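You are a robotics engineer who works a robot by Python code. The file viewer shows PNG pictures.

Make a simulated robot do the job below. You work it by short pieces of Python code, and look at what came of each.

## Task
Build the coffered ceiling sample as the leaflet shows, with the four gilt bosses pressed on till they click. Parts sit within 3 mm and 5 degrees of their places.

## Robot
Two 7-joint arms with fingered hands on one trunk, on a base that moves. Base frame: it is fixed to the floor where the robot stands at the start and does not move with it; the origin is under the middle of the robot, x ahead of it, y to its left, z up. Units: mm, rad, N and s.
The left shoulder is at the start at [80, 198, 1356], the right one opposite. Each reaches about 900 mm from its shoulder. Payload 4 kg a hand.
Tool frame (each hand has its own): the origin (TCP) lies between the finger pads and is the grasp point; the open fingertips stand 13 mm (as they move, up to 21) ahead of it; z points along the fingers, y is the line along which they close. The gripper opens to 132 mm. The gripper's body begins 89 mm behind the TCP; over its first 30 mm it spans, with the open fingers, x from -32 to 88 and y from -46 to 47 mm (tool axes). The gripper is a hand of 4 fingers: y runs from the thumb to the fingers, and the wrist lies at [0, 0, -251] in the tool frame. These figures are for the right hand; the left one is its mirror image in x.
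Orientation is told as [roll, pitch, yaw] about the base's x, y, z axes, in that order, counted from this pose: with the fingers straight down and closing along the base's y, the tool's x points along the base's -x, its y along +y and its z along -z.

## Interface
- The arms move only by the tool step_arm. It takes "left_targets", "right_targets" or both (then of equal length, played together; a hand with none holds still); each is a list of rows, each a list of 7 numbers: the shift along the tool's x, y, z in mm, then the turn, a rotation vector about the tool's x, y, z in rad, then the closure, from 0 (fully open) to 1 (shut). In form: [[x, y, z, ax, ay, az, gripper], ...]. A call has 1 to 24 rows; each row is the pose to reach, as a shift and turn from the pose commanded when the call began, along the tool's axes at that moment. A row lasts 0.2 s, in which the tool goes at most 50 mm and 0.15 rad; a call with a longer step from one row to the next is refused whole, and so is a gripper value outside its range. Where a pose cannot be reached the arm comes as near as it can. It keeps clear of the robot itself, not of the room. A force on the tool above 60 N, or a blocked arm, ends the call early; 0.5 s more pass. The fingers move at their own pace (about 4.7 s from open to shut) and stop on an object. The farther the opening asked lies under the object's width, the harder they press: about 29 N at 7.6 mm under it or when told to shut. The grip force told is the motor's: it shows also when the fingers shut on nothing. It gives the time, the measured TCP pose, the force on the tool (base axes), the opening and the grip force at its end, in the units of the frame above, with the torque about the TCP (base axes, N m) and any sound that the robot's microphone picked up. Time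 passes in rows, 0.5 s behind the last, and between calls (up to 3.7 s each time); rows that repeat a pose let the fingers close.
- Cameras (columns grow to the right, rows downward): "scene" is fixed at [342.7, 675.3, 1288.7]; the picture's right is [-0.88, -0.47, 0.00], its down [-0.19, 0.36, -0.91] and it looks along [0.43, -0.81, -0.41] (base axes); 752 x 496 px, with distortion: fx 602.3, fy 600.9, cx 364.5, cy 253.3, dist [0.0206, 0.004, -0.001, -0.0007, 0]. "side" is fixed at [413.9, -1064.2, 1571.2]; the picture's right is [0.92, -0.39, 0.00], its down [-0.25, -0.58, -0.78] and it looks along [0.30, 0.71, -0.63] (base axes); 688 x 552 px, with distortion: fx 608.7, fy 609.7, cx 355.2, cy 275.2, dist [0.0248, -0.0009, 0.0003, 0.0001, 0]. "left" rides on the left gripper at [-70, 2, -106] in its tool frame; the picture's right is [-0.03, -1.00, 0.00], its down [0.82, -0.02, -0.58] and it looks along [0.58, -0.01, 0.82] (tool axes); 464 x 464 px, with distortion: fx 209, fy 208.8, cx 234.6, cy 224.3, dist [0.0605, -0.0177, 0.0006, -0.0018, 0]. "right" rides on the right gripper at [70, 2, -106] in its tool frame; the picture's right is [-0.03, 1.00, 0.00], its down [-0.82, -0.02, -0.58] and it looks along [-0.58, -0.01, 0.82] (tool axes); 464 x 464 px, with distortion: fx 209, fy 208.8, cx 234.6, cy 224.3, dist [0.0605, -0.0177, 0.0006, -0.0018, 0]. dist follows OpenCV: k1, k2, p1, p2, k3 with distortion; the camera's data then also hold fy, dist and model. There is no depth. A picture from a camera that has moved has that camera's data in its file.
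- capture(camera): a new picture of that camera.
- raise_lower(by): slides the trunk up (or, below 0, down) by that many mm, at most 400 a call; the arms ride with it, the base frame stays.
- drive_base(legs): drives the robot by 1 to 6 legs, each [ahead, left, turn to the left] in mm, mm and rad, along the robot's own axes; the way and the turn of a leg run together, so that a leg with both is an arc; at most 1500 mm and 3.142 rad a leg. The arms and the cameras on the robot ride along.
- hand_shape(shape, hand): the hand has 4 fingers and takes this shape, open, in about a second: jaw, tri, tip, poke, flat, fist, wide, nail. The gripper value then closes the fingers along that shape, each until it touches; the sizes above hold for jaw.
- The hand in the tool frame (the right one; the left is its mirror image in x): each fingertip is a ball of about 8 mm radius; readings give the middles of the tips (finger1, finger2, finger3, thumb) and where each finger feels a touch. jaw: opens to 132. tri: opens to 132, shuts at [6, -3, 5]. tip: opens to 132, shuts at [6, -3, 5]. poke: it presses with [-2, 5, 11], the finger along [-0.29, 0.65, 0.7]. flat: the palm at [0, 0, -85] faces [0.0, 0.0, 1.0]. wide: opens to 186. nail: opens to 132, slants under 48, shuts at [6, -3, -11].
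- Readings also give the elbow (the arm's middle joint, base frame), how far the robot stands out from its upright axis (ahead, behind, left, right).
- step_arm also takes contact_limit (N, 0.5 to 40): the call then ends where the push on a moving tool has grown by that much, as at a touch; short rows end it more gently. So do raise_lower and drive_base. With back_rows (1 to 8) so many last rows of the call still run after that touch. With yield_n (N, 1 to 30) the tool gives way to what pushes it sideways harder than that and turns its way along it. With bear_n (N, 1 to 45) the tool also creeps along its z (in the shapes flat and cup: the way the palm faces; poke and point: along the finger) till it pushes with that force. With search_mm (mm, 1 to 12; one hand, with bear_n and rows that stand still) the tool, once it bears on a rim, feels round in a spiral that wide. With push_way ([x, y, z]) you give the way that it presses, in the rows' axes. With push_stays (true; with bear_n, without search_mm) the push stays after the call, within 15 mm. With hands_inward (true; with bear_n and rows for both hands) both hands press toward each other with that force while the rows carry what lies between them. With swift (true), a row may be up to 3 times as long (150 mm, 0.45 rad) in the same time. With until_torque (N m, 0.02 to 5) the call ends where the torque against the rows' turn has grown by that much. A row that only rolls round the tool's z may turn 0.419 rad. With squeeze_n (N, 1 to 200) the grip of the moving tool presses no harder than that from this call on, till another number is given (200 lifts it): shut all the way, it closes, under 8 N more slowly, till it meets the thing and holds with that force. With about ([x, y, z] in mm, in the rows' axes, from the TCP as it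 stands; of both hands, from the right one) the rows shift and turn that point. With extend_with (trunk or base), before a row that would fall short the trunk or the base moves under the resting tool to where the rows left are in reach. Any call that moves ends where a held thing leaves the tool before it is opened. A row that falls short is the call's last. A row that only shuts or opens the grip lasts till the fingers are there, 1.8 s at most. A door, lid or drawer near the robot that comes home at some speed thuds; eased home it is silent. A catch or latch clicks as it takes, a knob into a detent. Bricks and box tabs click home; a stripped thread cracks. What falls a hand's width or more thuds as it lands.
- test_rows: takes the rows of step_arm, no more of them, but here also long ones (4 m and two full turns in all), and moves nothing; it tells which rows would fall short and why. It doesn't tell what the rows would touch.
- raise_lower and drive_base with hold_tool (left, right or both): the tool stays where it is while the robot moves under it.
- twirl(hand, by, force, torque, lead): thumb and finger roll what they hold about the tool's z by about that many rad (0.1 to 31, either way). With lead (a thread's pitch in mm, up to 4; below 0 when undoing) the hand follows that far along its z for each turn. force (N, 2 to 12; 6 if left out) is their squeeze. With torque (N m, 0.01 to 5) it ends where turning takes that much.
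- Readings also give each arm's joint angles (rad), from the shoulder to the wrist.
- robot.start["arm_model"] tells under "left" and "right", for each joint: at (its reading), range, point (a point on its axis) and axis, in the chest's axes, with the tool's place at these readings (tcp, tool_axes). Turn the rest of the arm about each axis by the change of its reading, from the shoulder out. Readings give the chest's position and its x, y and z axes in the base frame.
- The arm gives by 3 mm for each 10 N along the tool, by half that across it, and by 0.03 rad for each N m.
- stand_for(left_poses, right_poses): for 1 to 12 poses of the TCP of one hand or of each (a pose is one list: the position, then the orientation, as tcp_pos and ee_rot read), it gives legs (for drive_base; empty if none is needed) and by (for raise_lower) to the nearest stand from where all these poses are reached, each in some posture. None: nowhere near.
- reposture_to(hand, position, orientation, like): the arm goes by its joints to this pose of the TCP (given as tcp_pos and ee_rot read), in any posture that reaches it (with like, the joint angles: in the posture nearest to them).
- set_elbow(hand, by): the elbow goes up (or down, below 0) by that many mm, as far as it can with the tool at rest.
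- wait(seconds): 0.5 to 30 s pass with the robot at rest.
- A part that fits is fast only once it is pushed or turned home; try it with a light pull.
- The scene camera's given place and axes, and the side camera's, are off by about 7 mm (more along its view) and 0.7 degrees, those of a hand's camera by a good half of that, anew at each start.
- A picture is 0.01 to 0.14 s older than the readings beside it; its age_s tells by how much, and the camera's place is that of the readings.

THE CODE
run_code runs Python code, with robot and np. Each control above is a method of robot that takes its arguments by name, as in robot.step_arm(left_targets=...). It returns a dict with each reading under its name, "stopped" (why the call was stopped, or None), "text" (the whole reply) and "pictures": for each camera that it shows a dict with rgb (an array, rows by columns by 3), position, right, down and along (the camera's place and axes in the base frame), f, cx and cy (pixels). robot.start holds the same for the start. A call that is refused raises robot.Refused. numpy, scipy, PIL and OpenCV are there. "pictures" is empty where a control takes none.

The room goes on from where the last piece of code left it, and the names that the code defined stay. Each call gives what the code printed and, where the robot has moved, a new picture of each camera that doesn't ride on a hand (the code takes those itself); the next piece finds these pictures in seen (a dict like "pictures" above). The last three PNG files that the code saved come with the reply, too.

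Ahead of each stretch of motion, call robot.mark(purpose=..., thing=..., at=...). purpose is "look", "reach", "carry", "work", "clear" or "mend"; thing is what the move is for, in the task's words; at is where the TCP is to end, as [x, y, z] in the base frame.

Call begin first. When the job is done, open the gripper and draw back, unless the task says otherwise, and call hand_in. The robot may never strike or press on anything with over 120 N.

Request:
begin()

```text
The code runs in /workdir/runs/start0.
time_s: 0.0
left_tcp_pos: [384.4, 55.1, 1014.1]
left_ee_rot: [0.0, -0.001, 0.0]
left_wrist_force: [0.3, -0.4, -0.6]
left_wrist_torque: [0.01, 0.02, 0.0]
left_gripper_width: 132.1
left_gripper_force: 0.0
left_shape: jaw
left_fingertips: [[-18.1, 74.3, 5.2], [17.9, 74.0, 5.2], [18.6, -74.7, 4.9], [-18.3, -73.9, 4.8]]
left_joint angles: [-0.435, -0.695, 1.613, 1.14, 1.857, 2.85, -2.423]
left_elbow: [124.7, 178.8, 1153.8]
right_tcp_pos: [343.0, -181.5, 1013.5]
right_ee_rot: [0.001, -0.001, 0.001]
right_wrist_force: [0.2, -0.5, 0.1]
right_wrist_torque: [0.03, 0.01, 0.01]
right_gripper_width: 131.9
right_gripper_force: 0.2
right_shape: jaw
right_fingertips: [[18.1, 74.3, 4.6], [-17.9, 73.2, 4.8], [-18.1, -74.0, 4.8], [18.4, -74.6, 4.9]]
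right_joint angles: [-0.059, -1.072, 1.658, 1.466, 1.88, 2.826, 0.368]
right_elbow: [55.6, -201.9, 1154.7]
trunk travel left (down, up): [-766.0, 74.0]
robot x, y, heading: [-3.1, 1.7, 0.001]
stands out: [479.0, 275.0, 317.0, 275.0]
chest position: [1.8, 0.1, 1357.0]
chest axes: [[1.0, 0.0, -0.0009], [0.0, 1.0, 0.0003], [0.0009, -0.0003, 1.0]]
at 0 s; pictures: scene, side
```

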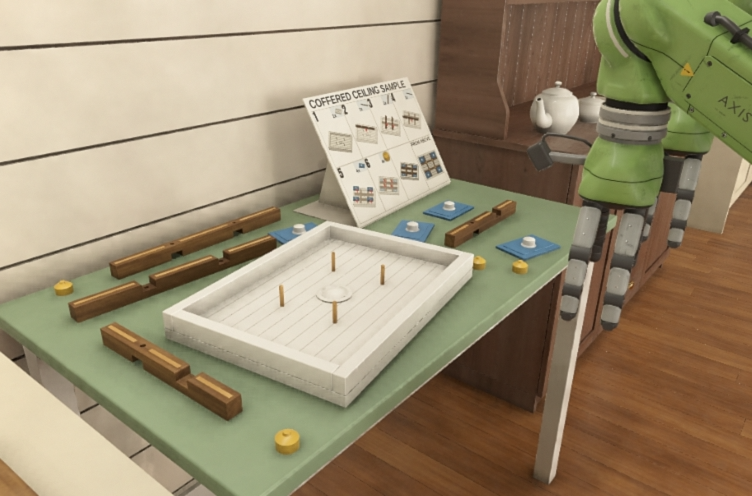

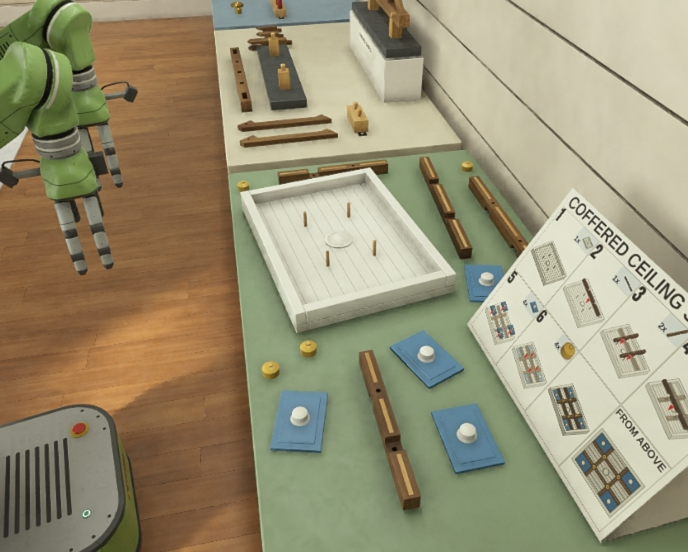

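```python
from PIL import Image
import cv2, pickle
print(robot.start.keys())
P = robot.start['pictures']
for k,v in P.items():
    print(k, {a:(b if a!='rgb' else b.shape) for a,b in v.items()})
def crop(img, box, s, name):
    im = Image.fromarray(img).crop(box); im = im.resize((int(im.width*s), int(im.height*s)), Image.LANCZOS); im.save(name)
crop(P['scene']['rgb'], (290,65,470,235), 6, 'a.png')
crop(P['side']['rgb'], (460,180,688,552), 4, 'b.png')
print(robot.start['arm_model'])
```

```text
dict_keys(['stopped', 'text', 'time_s', 'left_tcp_pos', 'left_ee_rot', 'left_wrist_force', 'left_wrist_torque', 'left_gripper_width', 'left_gripper_force', 'left_shape', 'left_fingertips', 'left_joint angles', 'left_elbow', 'right_tcp_pos', 'right_ee_rot', 'right_wrist_force', 'right_wrist_torque', 'right_gripper_width', 'right_gripper_force', 'right_shape', 'right_fingertips', 'right_joint angles', 'right_elbow', 'trunk travel left (down, up)', 'robot x, y, heading', 'stands out', 'chest position', 'chest axes', 'pictures', 'arm_model'])
scene {'position': array([ 342.7,  675.3, 1288.7]), 'right': array([-0.8841, -0.4672,  0.    ]), 'down': array([-0.192 ,  0.3633, -0.9117]), 'along': array([ 0.4259, -0.806 , -0.411 ]), 'f': 602.3, 'cx': 364.5, 'cy': 253.3, 'fy': 600.9, 'dist': array([ 0.0206,  0.004 , -0.001 , -0.0007,  0.    ]), 'model': 'radial', 'age_s': 0.056, 'rgb': (496, 752, 3)}
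right {'position': array([ 273.8, -181. , 1119.5]), 'right': array([ 2.620e-02,  9.997e-01, -4.000e-04]), 'down': array([ 0.8168, -0.0211,  0.5766]), 'along': array([ 0.5763, -0.0154, -0.8171]), 'f': 209.0, 'cx': 234.6, 'cy': 224.3, 'fy': 208.8, 'dist': array([ 0.0605, -0.0177,  0.0006, -0.0018,  0.    ]), 'model': 'radial', 'age_s': 0.034, 'rgb': (464, 464, 3)}
left {'position': array([ 453.8,   58.6, 1118.2]), 'right': array([ 0.027 , -0.9997,  0.001 ]), 'down': array([-0.8159, -0.0215,  0.5778]), 'along': array([-0.5775, -0.0164, -0.8162]), 'f': 209.0, 'cx': 234.6, 'cy': 224.3, 'fy': 208.8, 'dist': array([ 0.0605, -0.0177,  0.0006, -0.0018,  0.    ]), 'model': 'radial', 'age_s': 0.053, 'rgb': (464, 464, 3)}
side {'position': array([  413.9, -1064.2,  1571.2]), 'right': array([ 0.9207, -0.3903,  0.    ]), 'down': array([-0.2463, -0.5812, -0.7756]), 'along': array([ 0.3027,  0.7141, -0.6312]), 'f': 608.7, 'cx': 355.2, 'cy': 275.2, 'fy': 609.7, 'dist': array([ 0.0248, -0.0009,  0.0003,  0.0001,  0.    ]), 'model': 'radial', 'age_s': 0.033, 'rgb': (552, 688, 3)}
{'left': {'at': [-0.43389, -0.69394, 1.61286, 1.13918, 1.85633, 2.85012, -2.42217], 'range': [[-1.8675, 1.8675], [-1.15192, 2.16421], [-0.45379, 1.65806], [0.03491, 2.56563], [-2.86234, 2.86234], [-2.86234, 2.86234], [-3.00197, 3.00197]], 'point': [[78.6, 197.9, 100.2], [78.7, 197.9, 0.2], [-18.6, 243.0, -129.0], [122.4, 177.7, -202.1], [216.0, 134.3, -188.2], [382.3, 57.3, -90.8], [382.3, 57.2, -160.8]], 'axis': [[-0.0009, 0.0003, 1.0], [-0.4204, -0.9073, -0.0002], [-0.4204, -0.9073, -0.0002], [-0.4204, -0.9073, -0.0002], [-0.8013, 0.3713, -0.4691], [-0.6519, 0.5708, 0.4992], [-0.0011, 0.0004, 1.0]], 'slides': [False, False, False, False, False, False, False], 'tcp': [382.5, 57.2, -342.2], 'tool_axes': [[-1.0, -0.0001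, -0.0011], [-0.0001, 1.0, -0.0004], [0.0011, -0.0004, -1.0]]}, 'right': {'at': [-0.05899, -1.07111, 1.65736, 1.46538, 1.87972, 2.82499, 0.36792], 'range': [[-1.8675, 1.8675], [-1.15192, 2.16421], [-0.45379, 1.65806], [0.03491, 2.56563], [-2.86234, 2.86234], [-2.86234, 2.86234], [-3.00197, 3.00197]], 'point': [[78.6, -197.2, 100.3], [78.7, -197.2, 0.3], [-68.3, -205.9, -80.3], [54.5, -198.7, -200.2], [157.5, -192.6, -186.9], [341.1, -181.7, -90.8], [341.2, -181.7, -160.8]], 'axis': [[0.0009, -0.0003, -1.0], [0.059, -0.9983, 0.0003], [0.059, -0.9983, 0.0003], [0.059, -0.9983, 0.0003], [0.8846, 0.0524, 0.4633], [0.8085, 0.3113, -0.4994], [0.0011, -0.0003, -1.0]], 'slides': [False, False, False, False, False, False, False], 'tcp': [341.4, -181.8, -342.1], 'tool_axes': [[-1.0, -0.0001, -0.0011], [-0.0001, 1.0, -0.0003], [0.0011, -0.0003, -1.0]]}}
at 0 s; pictures: a.png, b.png
```

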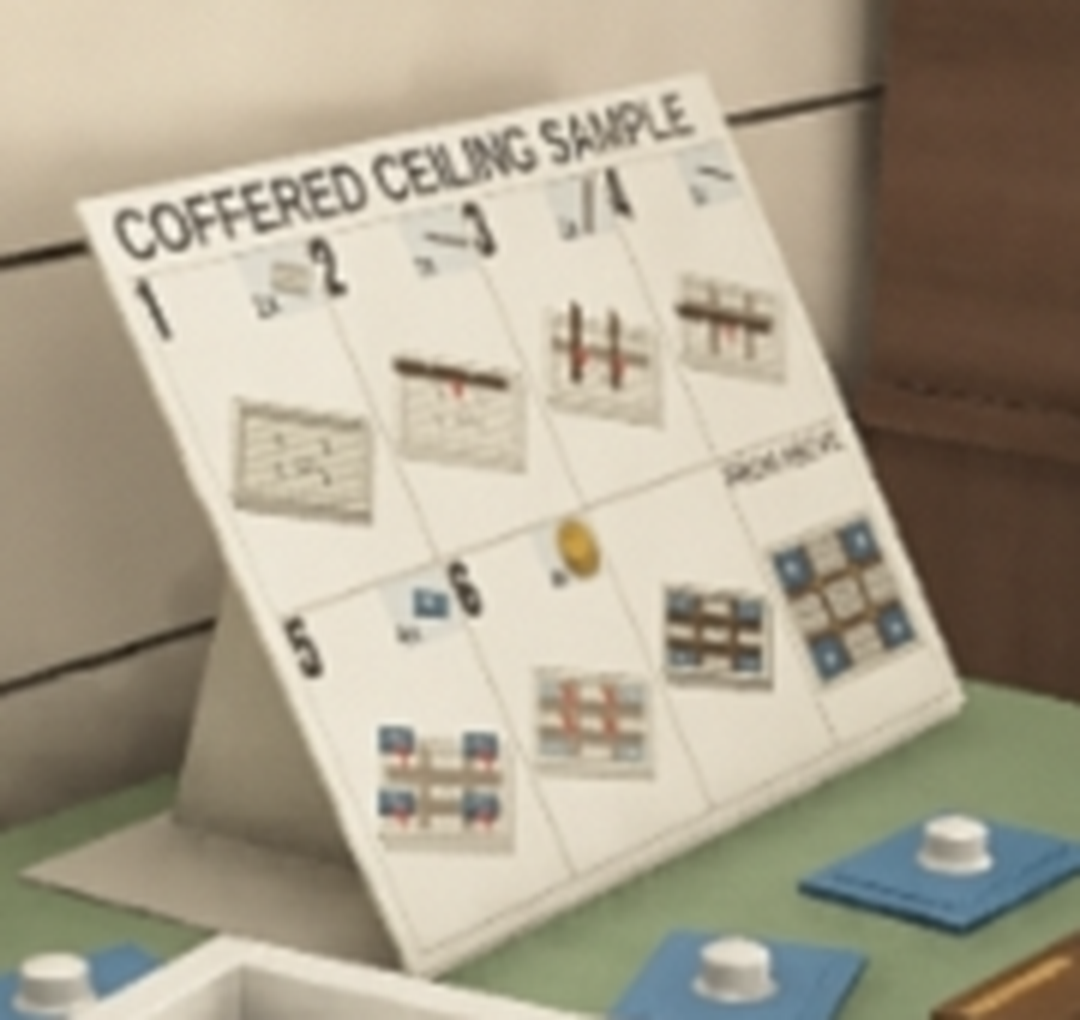

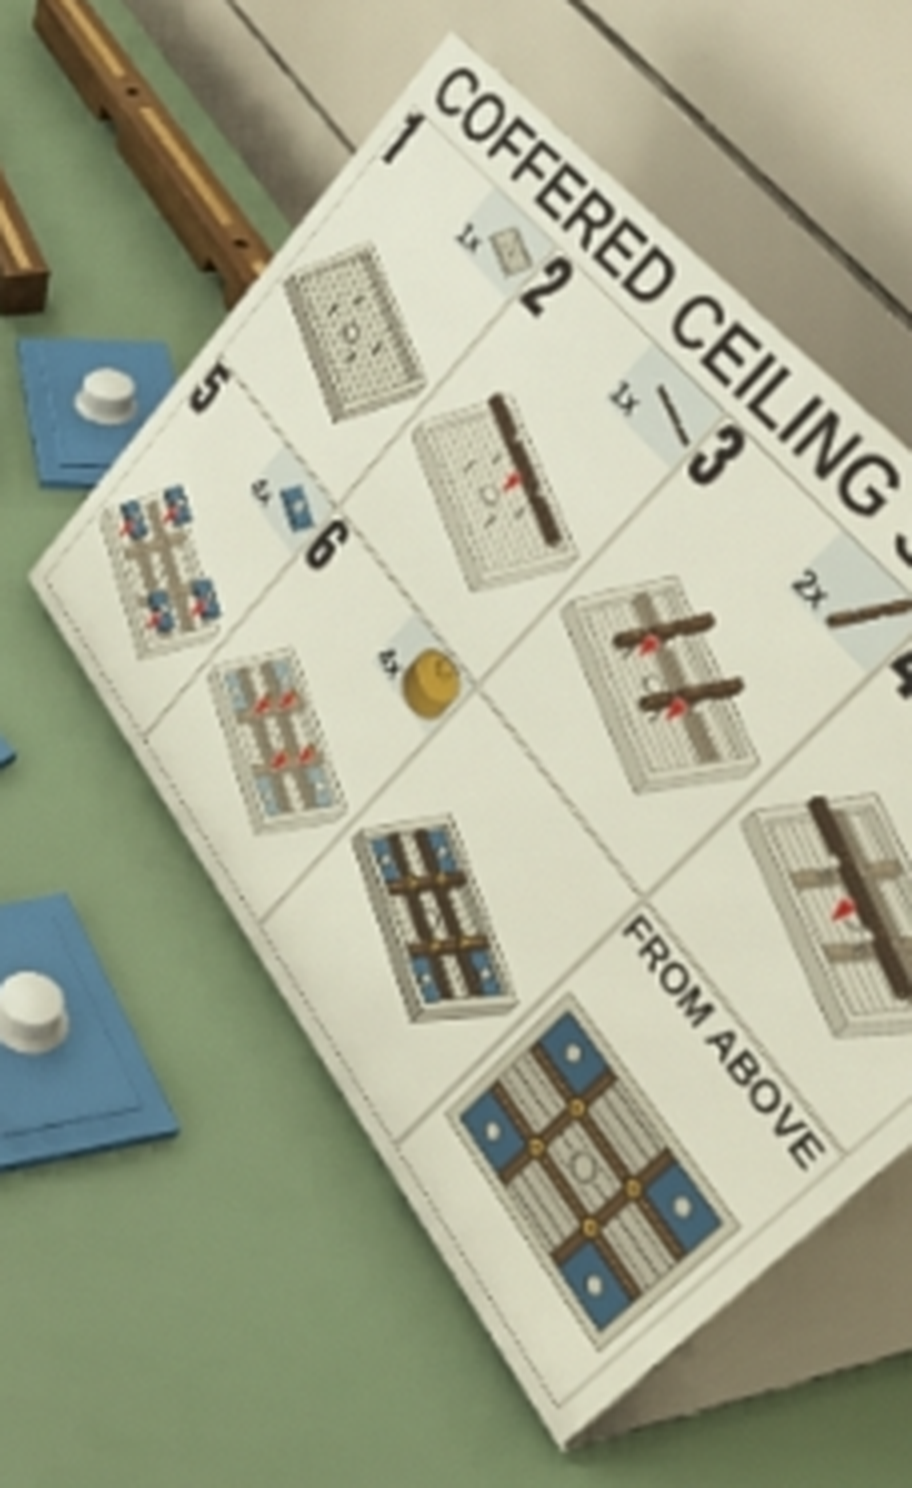

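```python
def cap(cam, n=1):
    acc=None
    for i in range(n):
        r=robot.capture(camera=cam); p=r['pictures'][cam]
        acc = p['rgb'].astype(float) if acc is None else acc+p['rgb']
    p=dict(p); p['rgb']=np.clip(acc/n+0.5,0,255).astype(np.uint8); p['f64']=acc/n
    return p
S0=cap('scene',8); D0=cap('side',8)
print(robot.capture(camera='scene')['text'])
crop(S0['rgb'], (40,190,320,470), 4.5, 'a.png')
crop(S0['rgb'], (380,180,580,300), 6, 'b.png')
crop(D0['rgb'], (220,140,540,340), 4.5, 'c.png')
```

```text
taken
at 0 s; pictures: a.png, b.png, c.png
```

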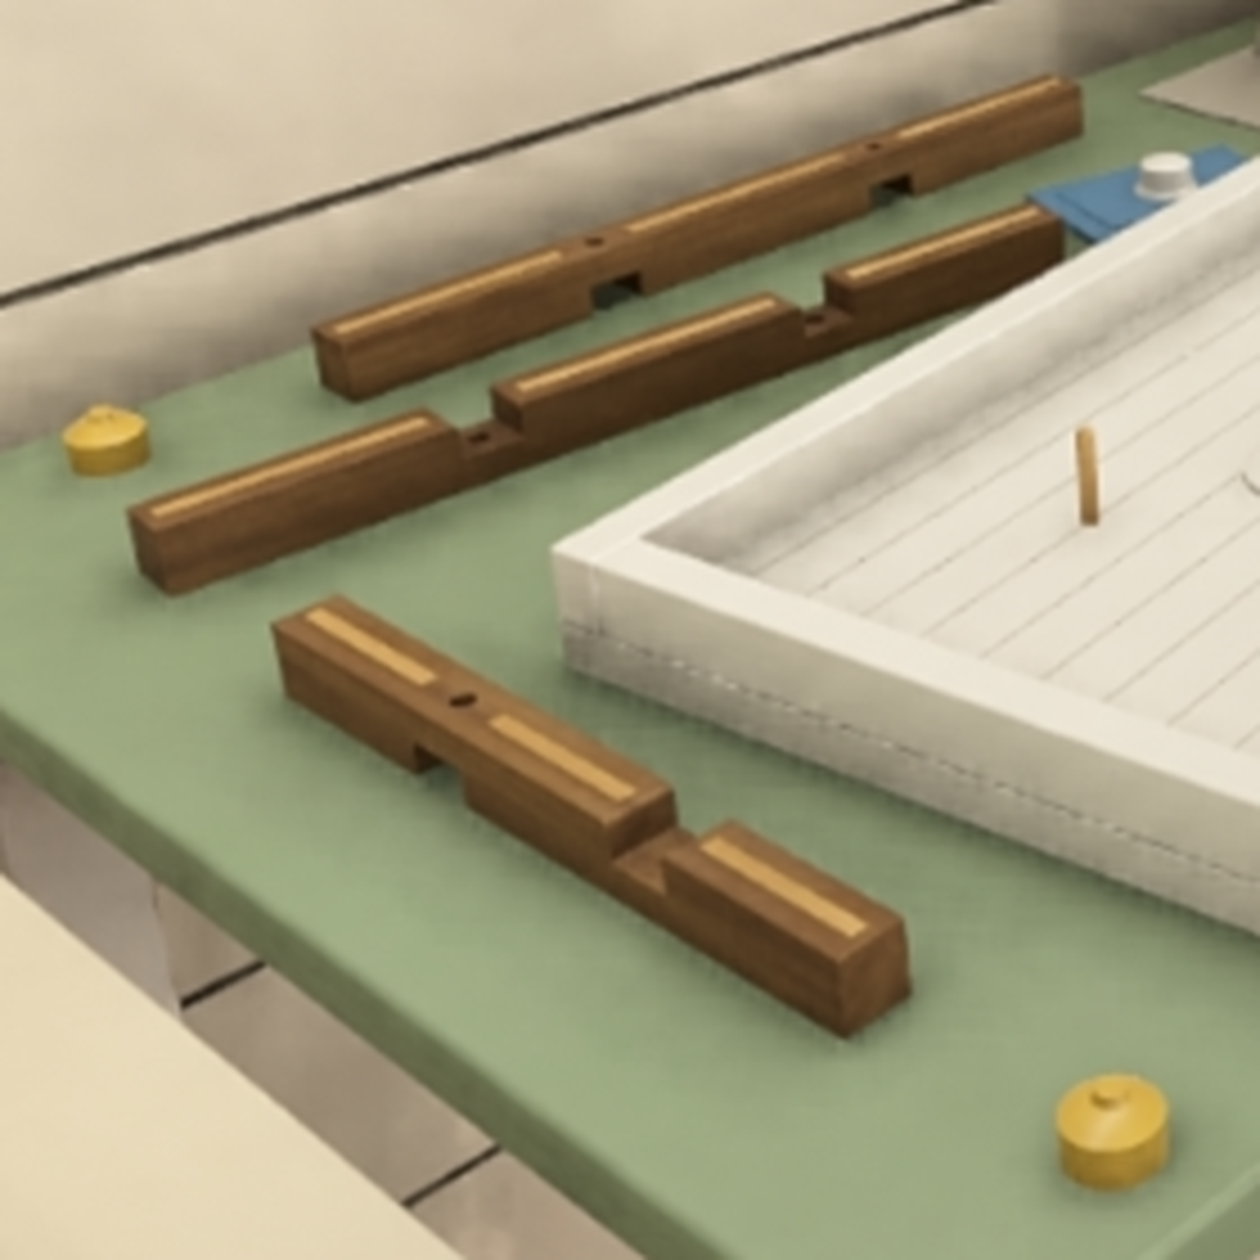

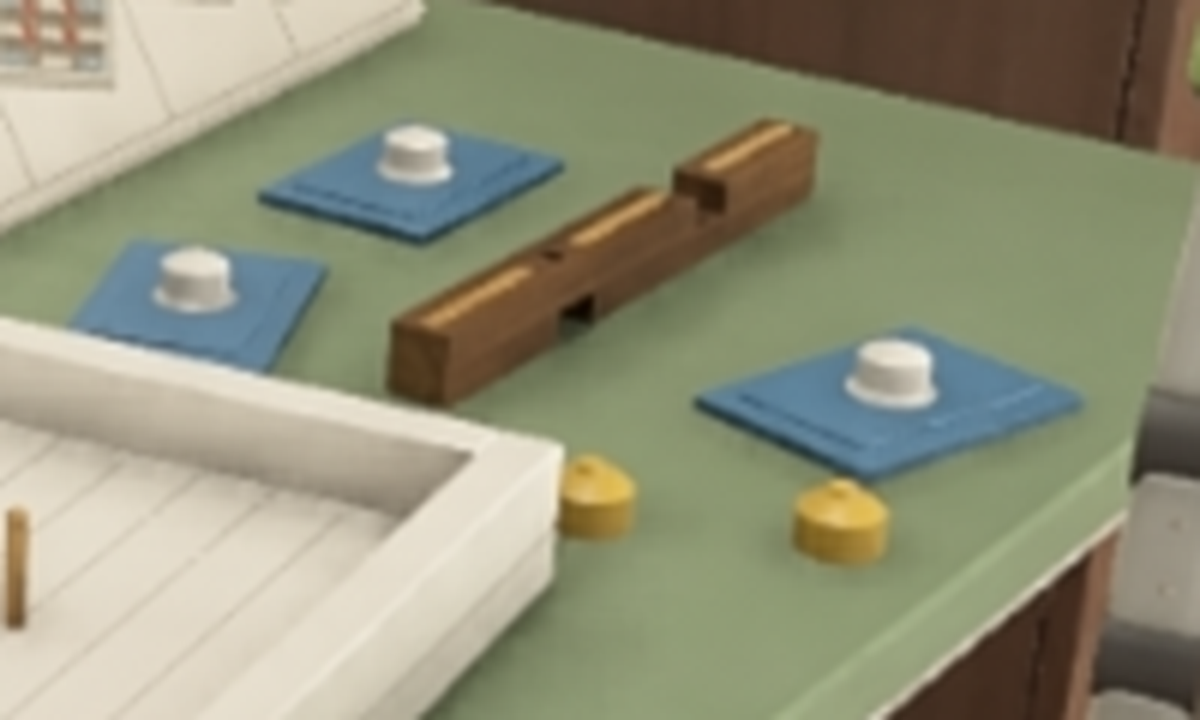

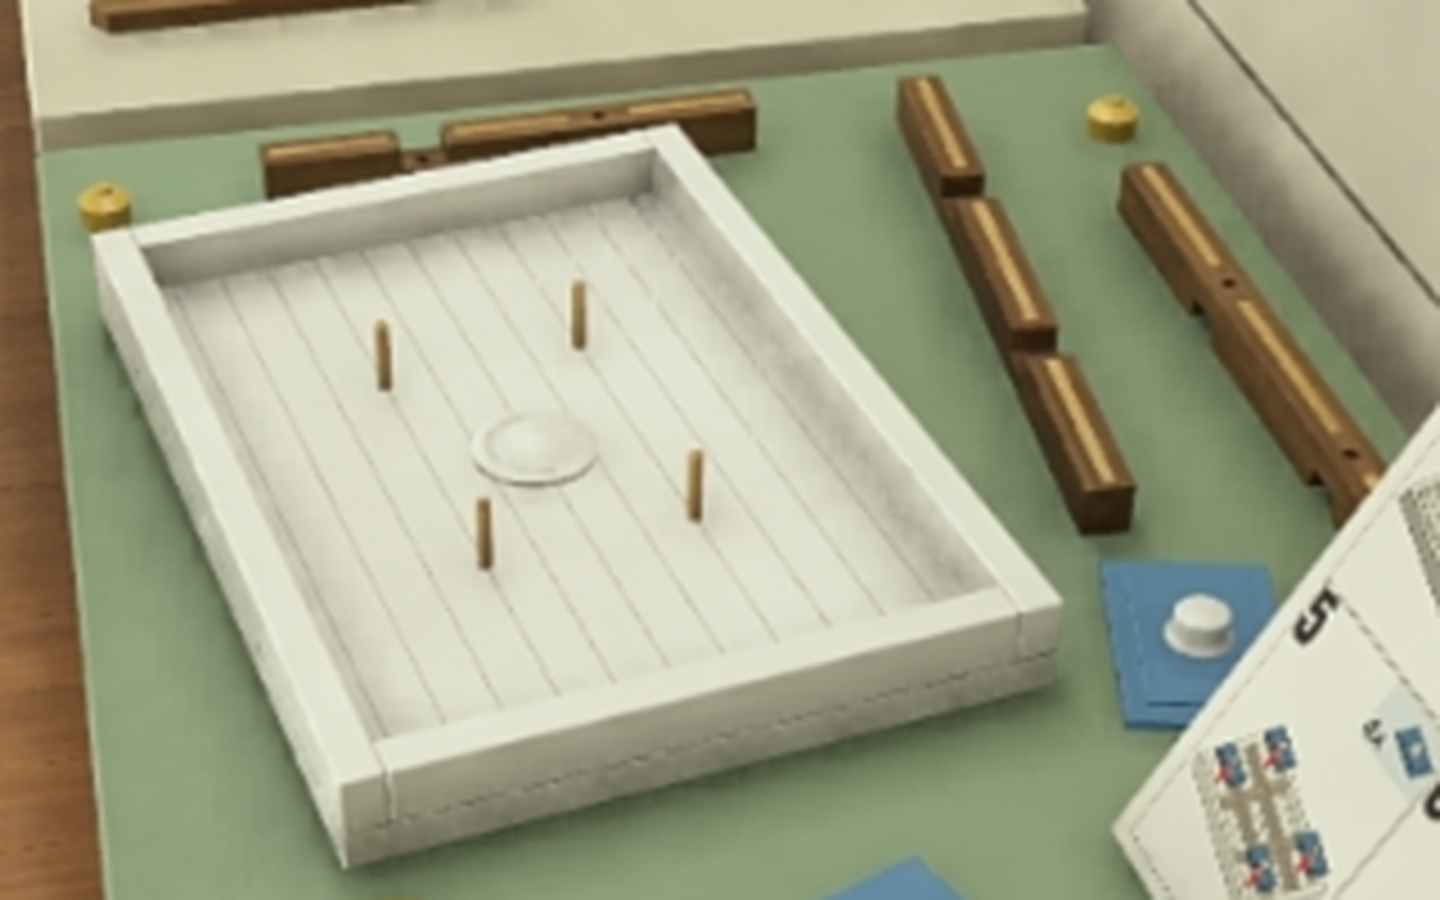

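```python
def K_(c): return np.array([[c['f'],0,c['cx']],[0,c['fy'],c['cy']],[0,0,1.]])
def Rc_(c): return np.stack([c['right'],c['down'],c['along']])  # world->cam
def proj(c, X):
    X=np.atleast_2d(np.array(X,float)); Y=(X-c['position'])@Rc_(c).T
    x=Y[:,0]/Y[:,2]; y=Y[:,1]/Y[:,2]; k1,k2,p1,p2,k3=c['dist']; r2=x*x+y*y
    d=1+k1*r2+k2*r2*r2+k3*r2**3
    xd=x*d+2*p1*x*y+p2*(r2+2*x*x); yd=y*d+p1*(r2+2*y*y)+2*p2*x*y
    return np.stack([c['f']*xd+c['cx'], c['fy']*yd+c['cy']],1)
def ray(c, uv):
    uv=np.atleast_2d(np.array(uv,float))
    n=cv2.undistortPointsIter(uv.reshape(-1,1,2),K_(c),np.array(c['dist']),None,None,(3,50,1e-9)).reshape(-1,2)
    d=np.c_[n,np.ones(len(n))]@Rc_(c)
    return d/np.linalg.norm(d,axis=1,keepdims=True)
def onz(c,uv,z):
    d=ray(c,uv); t=(z-c['position'][2])/d[:,2]
    return c['position']+d*t[:,None]
def tri(obs):
    A=np.zeros((3,3)); b=np.zeros(3)
    for c,uv in obs:
        d=ray(c,uv)[0]; M=np.eye(3)-np.outer(d,d); A+=M; b+=M@c['position']
    X=np.linalg.solve(A,b)
    return X,[ (proj(c,X)[0]-uv).round(1) for c,uv in obs]
np.set_printoptions(precision=3,suppress=True,linewidth=160)
def cp(box,s,p): return np.array([box[0]+(p[0]+0.5)/s-0.5, box[1]+(p[1]+0.5)/s-0.5])
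# leaflet corners
bs=(290,65); bd=(460,180)
sTL,sTR,sBR,sBL=[cp(bs,6,p) for p in [(76,203),(703,72),(966,703),(418,985)]]
dTL,dBL,dBR=[cp(bd,4,p) for p in [(452,32),(28,575),(565,1448)]]
TL=tri([(S0,sTL),(D0,dTL)]); BL=tri([(S0,sBL),(D0,dBL)]); BR=tri([(S0,sBR),(D0,dBR)])
print(TL,BL,BR)
W,H=1500,1060
def rect(c,quad,name):
    M=cv2.getPerspectiveTransform(np.float32(quad),np.float32([[0,0],[W,0],[W,H],[0,H]]))
    Image.fromarray(cv2.warpPerspective(c['rgb'],M,(W,H),flags=cv2.INTER_LANCZOS4)).save(name)
rect(S0,[sTL,sTR,sBR,sBL],'a.png')
TR=TL[0]+BR[0]-BL[0]
rect(D0,[dTL,proj(D0,TR)[0]-BR[1][1],dBR,dBL],'b.png')
crop(D0['rgb'], (240,300,540,530), 4.5, 'c.png')
```

```text
(array([1068.678, -416.96 , 1061.072]), [array([0.3, 0.6]), array([ 0.4, -0.7])]) (array([ 920.446, -396.172,  797.487]), [array([0.6, 0.6]), array([ 0.6, -0.7])]) (array([ 867.763, -818.141,  795.005]), [array([0.2, 0.2]), array([ 0.5, -0.4])])
at 0 s; pictures: a.png, b.png, c.png
```

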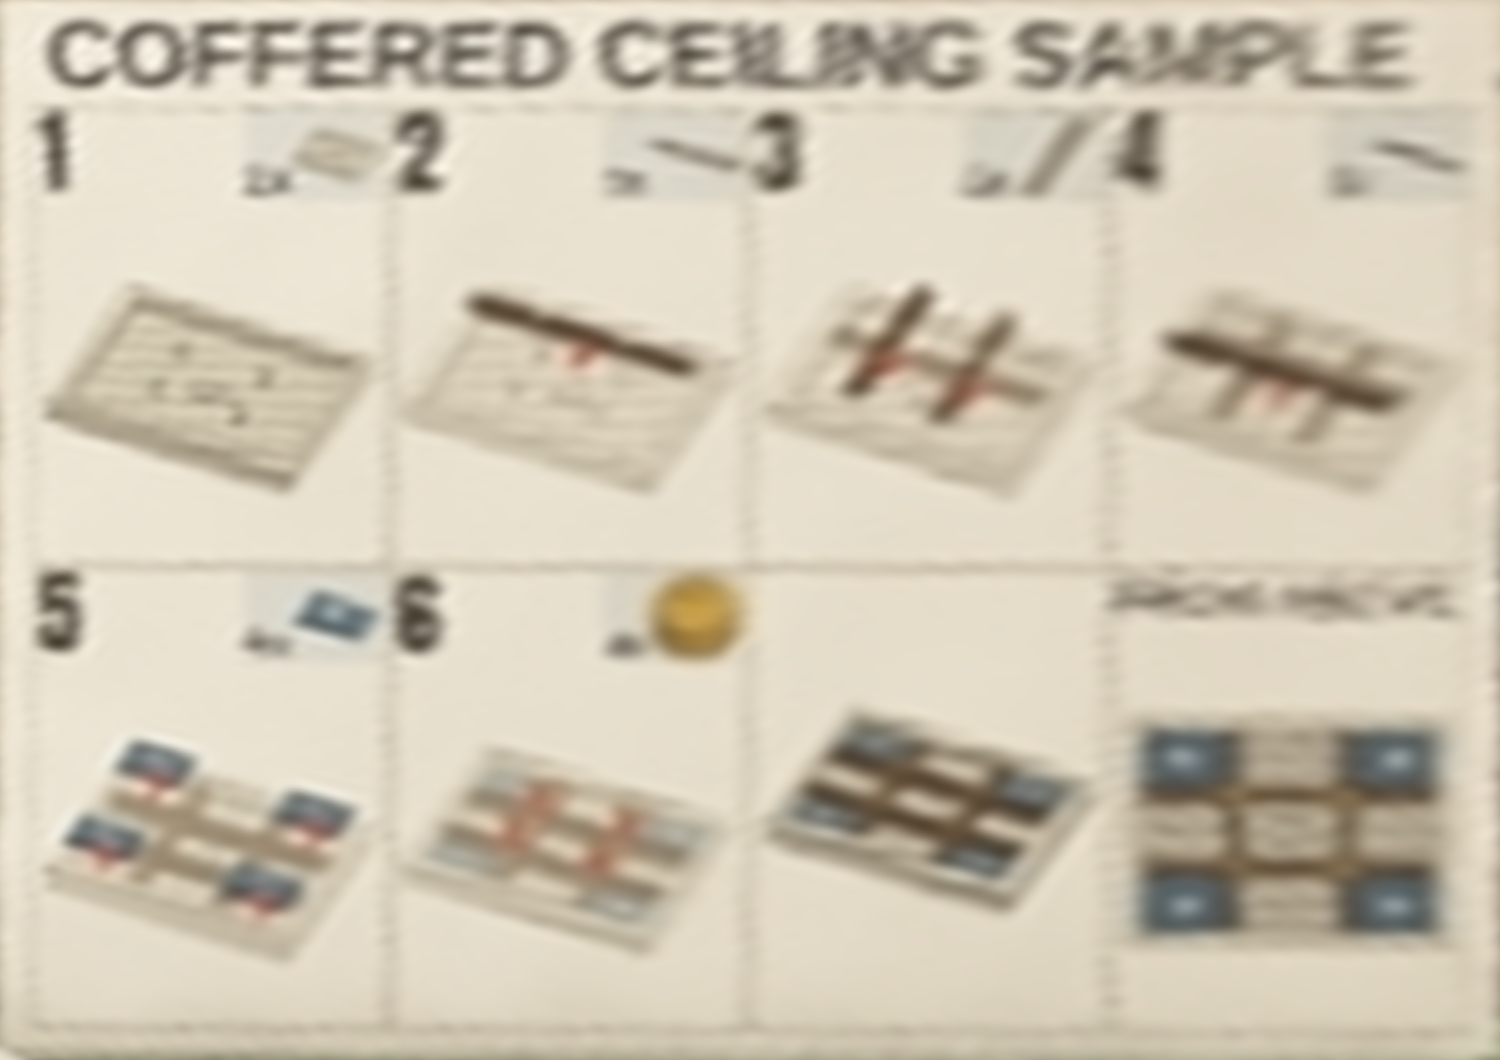

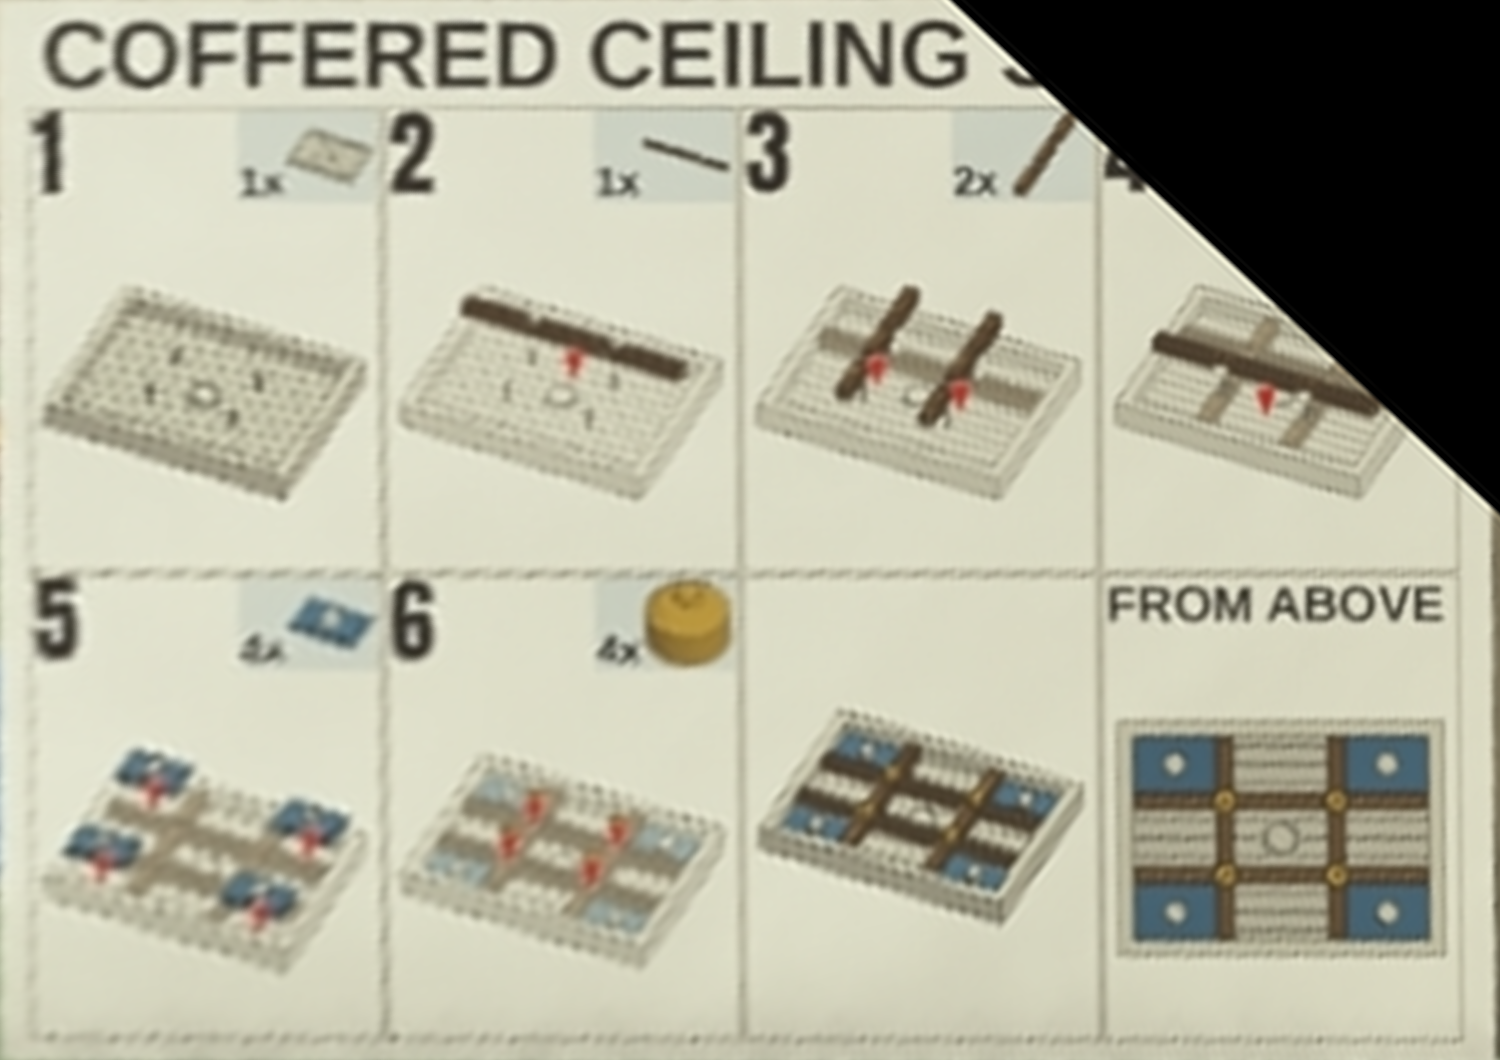

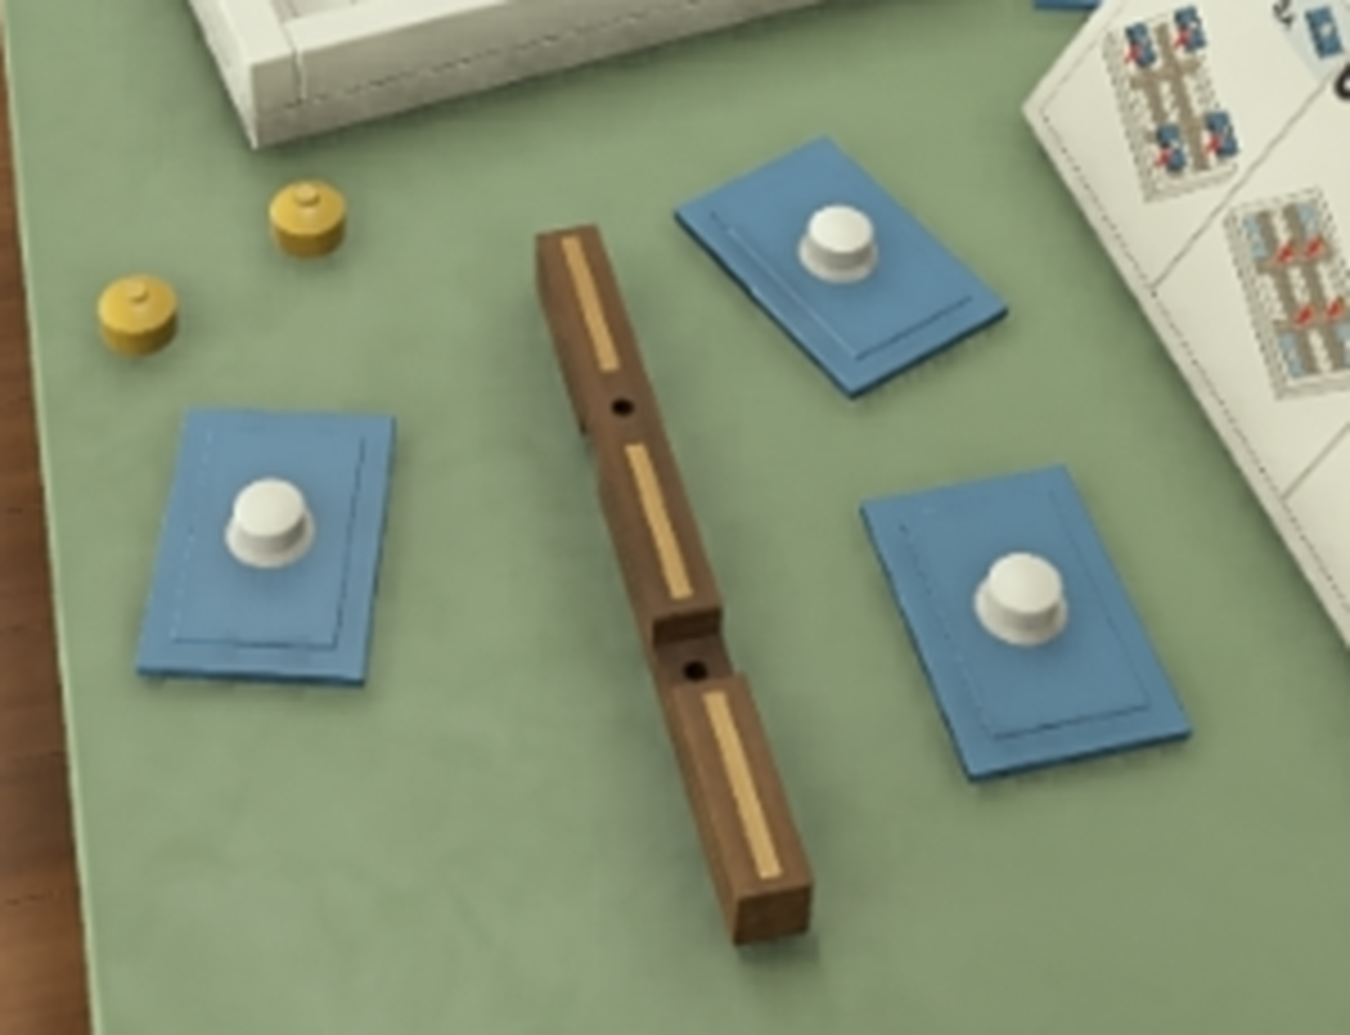

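```python
crop(S0['rgb'], (150,205,490,420), 4.5, 'a.png')
sa=lambda p: cp((40,190),4.5,p); sb=lambda p: cp((380,180),6,p); dc=lambda p: cp((220,140),4.5,p); de=lambda p: cp((240,300),4.5,p)
pts={
'B_h1':(sa((594,241)),dc((1228,284))),'B_h2':(sa((873,147)),dc((1352,454))),
'S1_hd':(sa((461,700)),dc((598,115))),
'S2_hd':(sb((552,255)),de((622,407))),
'boss_farL':(sa((103,409)),dc((1114,98))),'boss_nearL':(sa((1109,1090)),dc((103,187))),
'boss_R1':(sb((590,460)),de((307,191))),'boss_R2':(sb((841,484)),de((137,288))),
'P1':(sb((893,352)),de((269,503))),'P2':(sb((197,262)),de((840,228))),'P3':(sb((415,138)),de((1025,579))),'P4':(sa((1165,162)),dc((1202,610))),
'trayFL':(sa((552,550)),dc((674,123))),'trayNR':(sb((563,445)),dc((343,784))),
'A_end1a':(sa((128,513)),dc((938,76))),'A_end1b':(sa((158,531)),dc((900,79))),
'A_end2':(sa((1062,217)),dc((1084,492))),
'S1_e1':(sa((272,627)),dc((747,89))),'S1_e2':(sa((905,918)),dc((266,166))),
'S2_e1a':(sb((390,323)),de((597,226))),'S2_e1b':(sb((447,336)),de((534,235))),'S2_e2':(sb((819,131)),de((734,897))),'S2_e2bot':(sb((815,190)),de((735,945))),
}
for k,(a,b) in pts.items():
    print(k,*tri([(S0,a),(D0,b)]))
```

```text
B_h1 [1167.057  -96.141  824.809] [array([1.7, 2. ]), array([ 1.1, -1.8])]
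B_h2 [1138.181 -244.25   823.745] [array([1. , 1.2]), array([ 0.8, -1.3])]
S1_hd [942.064 190.714 824.711] [array([3.1, 3.1]), array([ 1.3, -2. ])]
S2_hd [ 698.178 -492.174  819.816] [array([1.3, 0.8]), array([ 1.6, -1.3])]
boss_farL [1220.74   102.589  819.831] [array([2.2, 2.5]), array([ 1. , -1.9])]
boss_nearL [671.498 234.707 815.58 ] [array([4.2, 3.1]), array([ 1.8, -1.6])]
boss_R1 [ 633.837 -342.3    813.544] [array([1.9, 1. ]), array([ 1.8, -1.3])]
boss_R2 [ 559.44  -364.333  812.431] [array([2.2, 1. ]), array([ 2.2, -1.3])]
P1 [ 571.982 -477.977  812.537] [array([1.8, 0.8]), array([ 2.1, -1.3])]
P2 [ 813.036 -440.298  813.959] [array([1.1, 0.9]), array([ 1.2, -1.2])]
P3 [ 793.361 -606.756  812.769] [array([0.8, 0.6]), array([ 1.1, -1. ])]
P4 [1017.632 -308.096  816.332] [array([1.1, 1.2]), array([ 1. , -1.3])]
trayFL [960.947 132.053 844.166] [array([2.1, 2.2]), array([ 1. , -1.5])]
trayNR [ 629.218 -293.483  839.64 ] [array([1.5, 0.9]), array([ 1.4, -1. ])]
A_end1a [1136.91   156.886  823.972] [array([2.2, 2.4]), array([ 0.9, -1.7])]
A_end1b [1115.236  161.653  824.603] [array([2.3, 2.6]), array([ 1. , -1.8])]
A_end2 [1011.275 -218.445  821.972] [array([1.5, 1.6]), array([ 1.2, -1.7])]
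S1_e1 [1030.988  186.316  823.705] [array([2.5, 2.7]), array([ 1. , -1.8])]
S1_e2 [755.635 210.428 822.751] [array([3.5, 2.9]), array([ 1.5, -1.7])]
S2_e1a [ 726.746 -407.459  818.755] [array([1.4, 1. ]), array([ 1.5, -1.3])]
S2_e1b [ 703.672 -402.792  819.642] [array([1.9, 1.2]), array([ 2. , -1.7])]
S2_e2 [ 651.237 -675.111  817.559] [array([1.2, 0.6]), array([ 1.8, -1.4])]
S2_e2bot [ 651.361 -676.906  792.754] [array([0.9, 0.5]), array([ 1.4, -1. ])]
at 0 s; pictures: a.png
```

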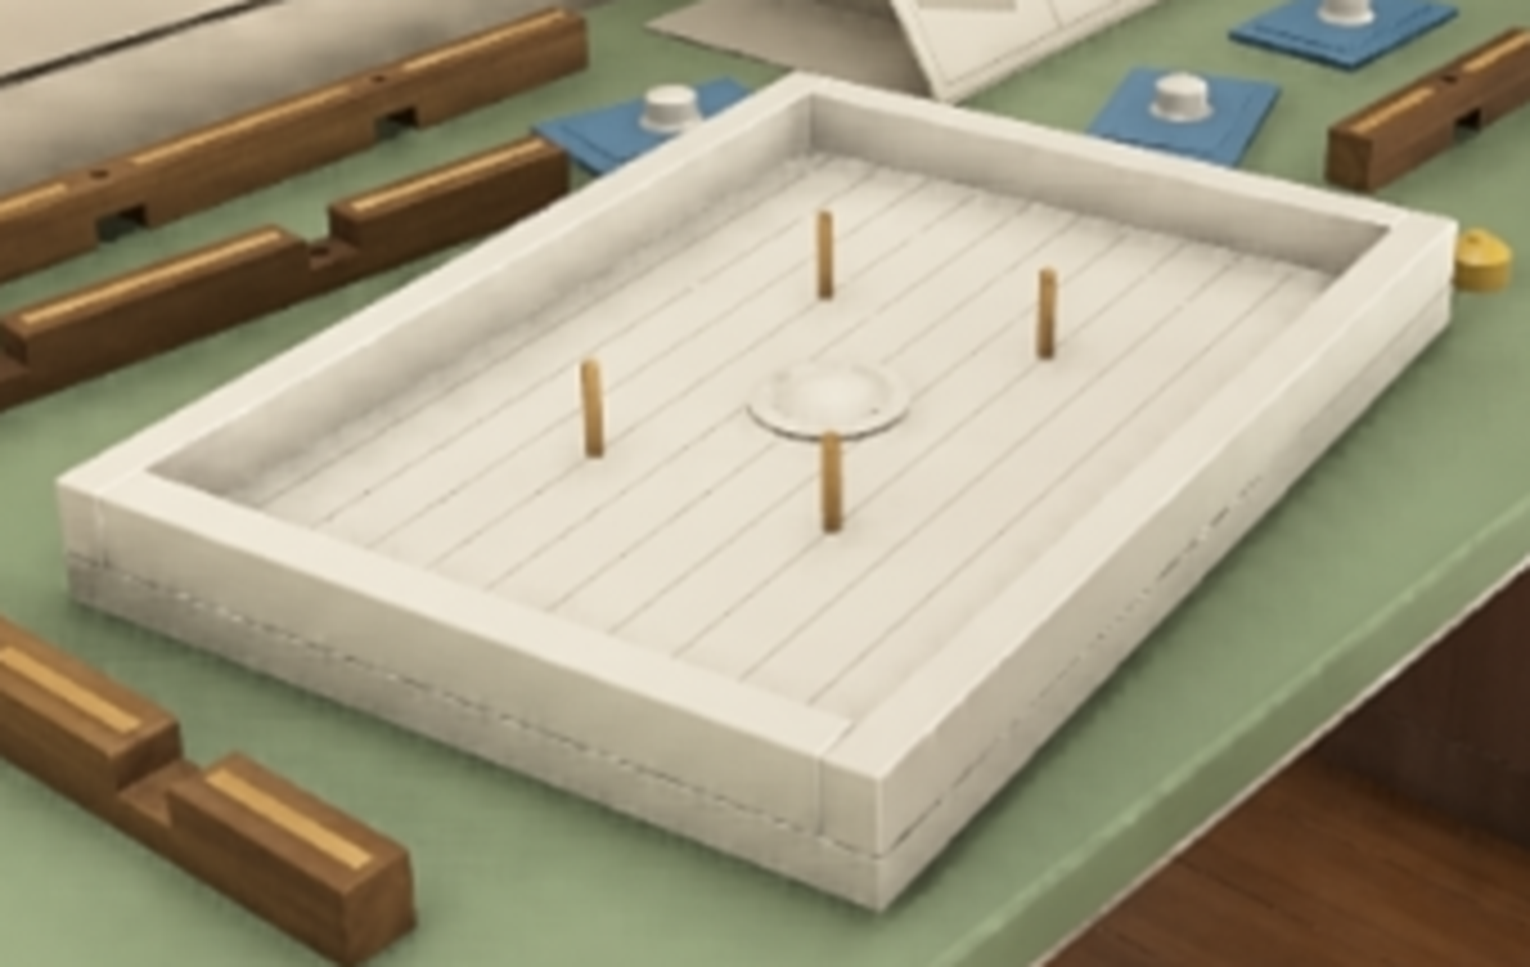

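```python
st=lambda p: cp((150,205),4.5,p)
pts.update({
'dFL':(st((591,362)),dc((578,284))),'dFR':(st((824,213)),dc((695,453))),'dNL':(st((830,435)),dc((381,323))),'dNR':(st((1047,270)),dc((483,501))),
'dFLb':(st((595,455)),dc((579,346))),'dFRb':(st((826,297)),dc((694,517))),'dNLb':(st((832,529)),dc((385,386))),'dNRb':(st((1046,356)),dc((485,566))),
'trayFL':(st((57,482)),dc((674,123))),'trayNR':(st((1457,224)),dc((343,784))),'trayFR':(st((800,70)),dc((1062,601))),'trayNL':(st((880,779)),dc((93,236))),
'inFL':(st((146,469)),dc((652,146))),'inFR':(st((811,93)),dc((1000,587))),'inNR':(st((1391,229)),dc((372,744))),'inNL':(st((853,721)),dc((139,247))),
'trayNRb':(st((1449,321)),dc((346,868))),
})
for k,(a,b) in pts.items():
    if k[0] in 'dti': print(k,*tri([(S0,a),(D0,b)]))
from scipy.spatial.transform import Rotation as Rot
R0=np.diag([-1.,1,-1])
def Rtool(rpy): return Rot.from_euler('xyz',rpy).as_matrix()@R0
def rpy_of(R): return Rot.from_matrix(R@R0.T).as_euler('xyz')
def tips(r,h): return np.array(r[h+'_tcp_pos'])+np.array(r[h+'_fingertips'])@Rtool(r[h+'_ee_rot']).T
from PIL import ImageDraw
def view(c,box,s,name,P3=None,rad=None,lines=None,grid=None):
    im=Image.fromarray(c['rgb']).crop(box); im=im.resize((int(im.width*s),int(im.height*s)),Image.LANCZOS); d=ImageDraw.Draw(im)
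    T=lambda uv:(uv-np.array(box[:2])+0.5)*s-0.5
    if P3 is not None:
        for X in np.atleast_2d(P3):
            u=T(proj(c,X)[0]); r=3 if rad is None else rad*c['f']/((X-c['position'])@c['along'])*s
            d.ellipse([u[0]-r,u[1]-r,u[0]+r,u[1]+r],outline=(255,0,0))
    if lines is not None:
        for L in lines:
            L=np.array(L,float); Q=np.concatenate([np.linspace(L[i],L[i+1],12) for i in range(len(L)-1)])
            Q=Q[(Q-c['position'])@c['along']>0.45*np.linalg.norm(Q-c['position'],axis=1)]
            if len(Q)>1: d.line([tuple(x) for x in T(proj(c,Q))],fill=(255,0,0),width=1)
    im.save(name); return im
r=robot.start
TT=np.r_[tips(r,'left'),tips(r,'right')]
view(S0,(510,120,730,350),5,'a.png',TT,8)
view(D0,(0,70,160,290),6,'b.png',TT,8)
L0=cap('left',4); Rr0=cap('right',4)
Image.fromarray(np.hstack([L0['rgb'],Rr0['rgb']])).resize((1856,928),Image.LANCZOS).save('c.png')
```

```text
trayFL [960.947 131.977 844.263] [array([2.1, 2.2]), array([ 1. , -1.6])]
trayNR [ 629.194 -292.74   838.809] [array([1.4, 0.8]), array([ 1.3, -0.9])]
dFL [847.885  -7.64  851.754] [array([2.2, 2.1]), array([ 1.3, -1.7])]
dFR [ 842.691 -157.594  850.866] [array([1.8, 1.7]), array([ 1.4, -1.6])]
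dNL [748.126  -2.569 851.145] [array([2.5, 2. ]), array([ 1.5, -1.6])]
dNR [ 742.643 -153.471  850.144] [array([2.1, 1.6]), array([ 1.6, -1.6])]
dFLb [848.367  -7.139 814.942] [array([2.2, 2. ]), array([ 1.3, -1.6])]
dFRb [ 842.857 -157.568  814.388] [array([1.7, 1.5]), array([ 1.3, -1.5])]
dNLb [748.219  -2.857 814.837] [array([2.5, 2. ]), array([ 1.5, -1.5])]
dNRb [ 742.529 -153.54   813.827] [array([2.1, 1.6]), array([ 1.6, -1.5])]
trayFR [ 944.993 -306.54   842.691] [array([1., 1.]), array([ 0.9, -1.2])]
trayNL [645.205 144.027 841.614] [array([3.7, 2.6]), array([ 1.8, -1.5])]
inFL [940.039 113.19  844.955] [array([2.3, 2.4]), array([ 1.1, -1.7])]
inFR [ 926.812 -286.423  841.552] [array([1.2, 1.2]), array([ 1.1, -1.3])]
inNR [ 648.96  -274.17   838.953] [array([2.1, 1.3]), array([ 1.9, -1.5])]
inNL [664.336 124.75  842.067] [array([3.9, 2.8]), array([ 2. , -1.8])]
trayNRb [ 628.358 -293.517  794.615] [array([1.9, 1.1]), array([ 1.8, -1.2])]
at 0 s; pictures: a.png, b.png, c.png
```

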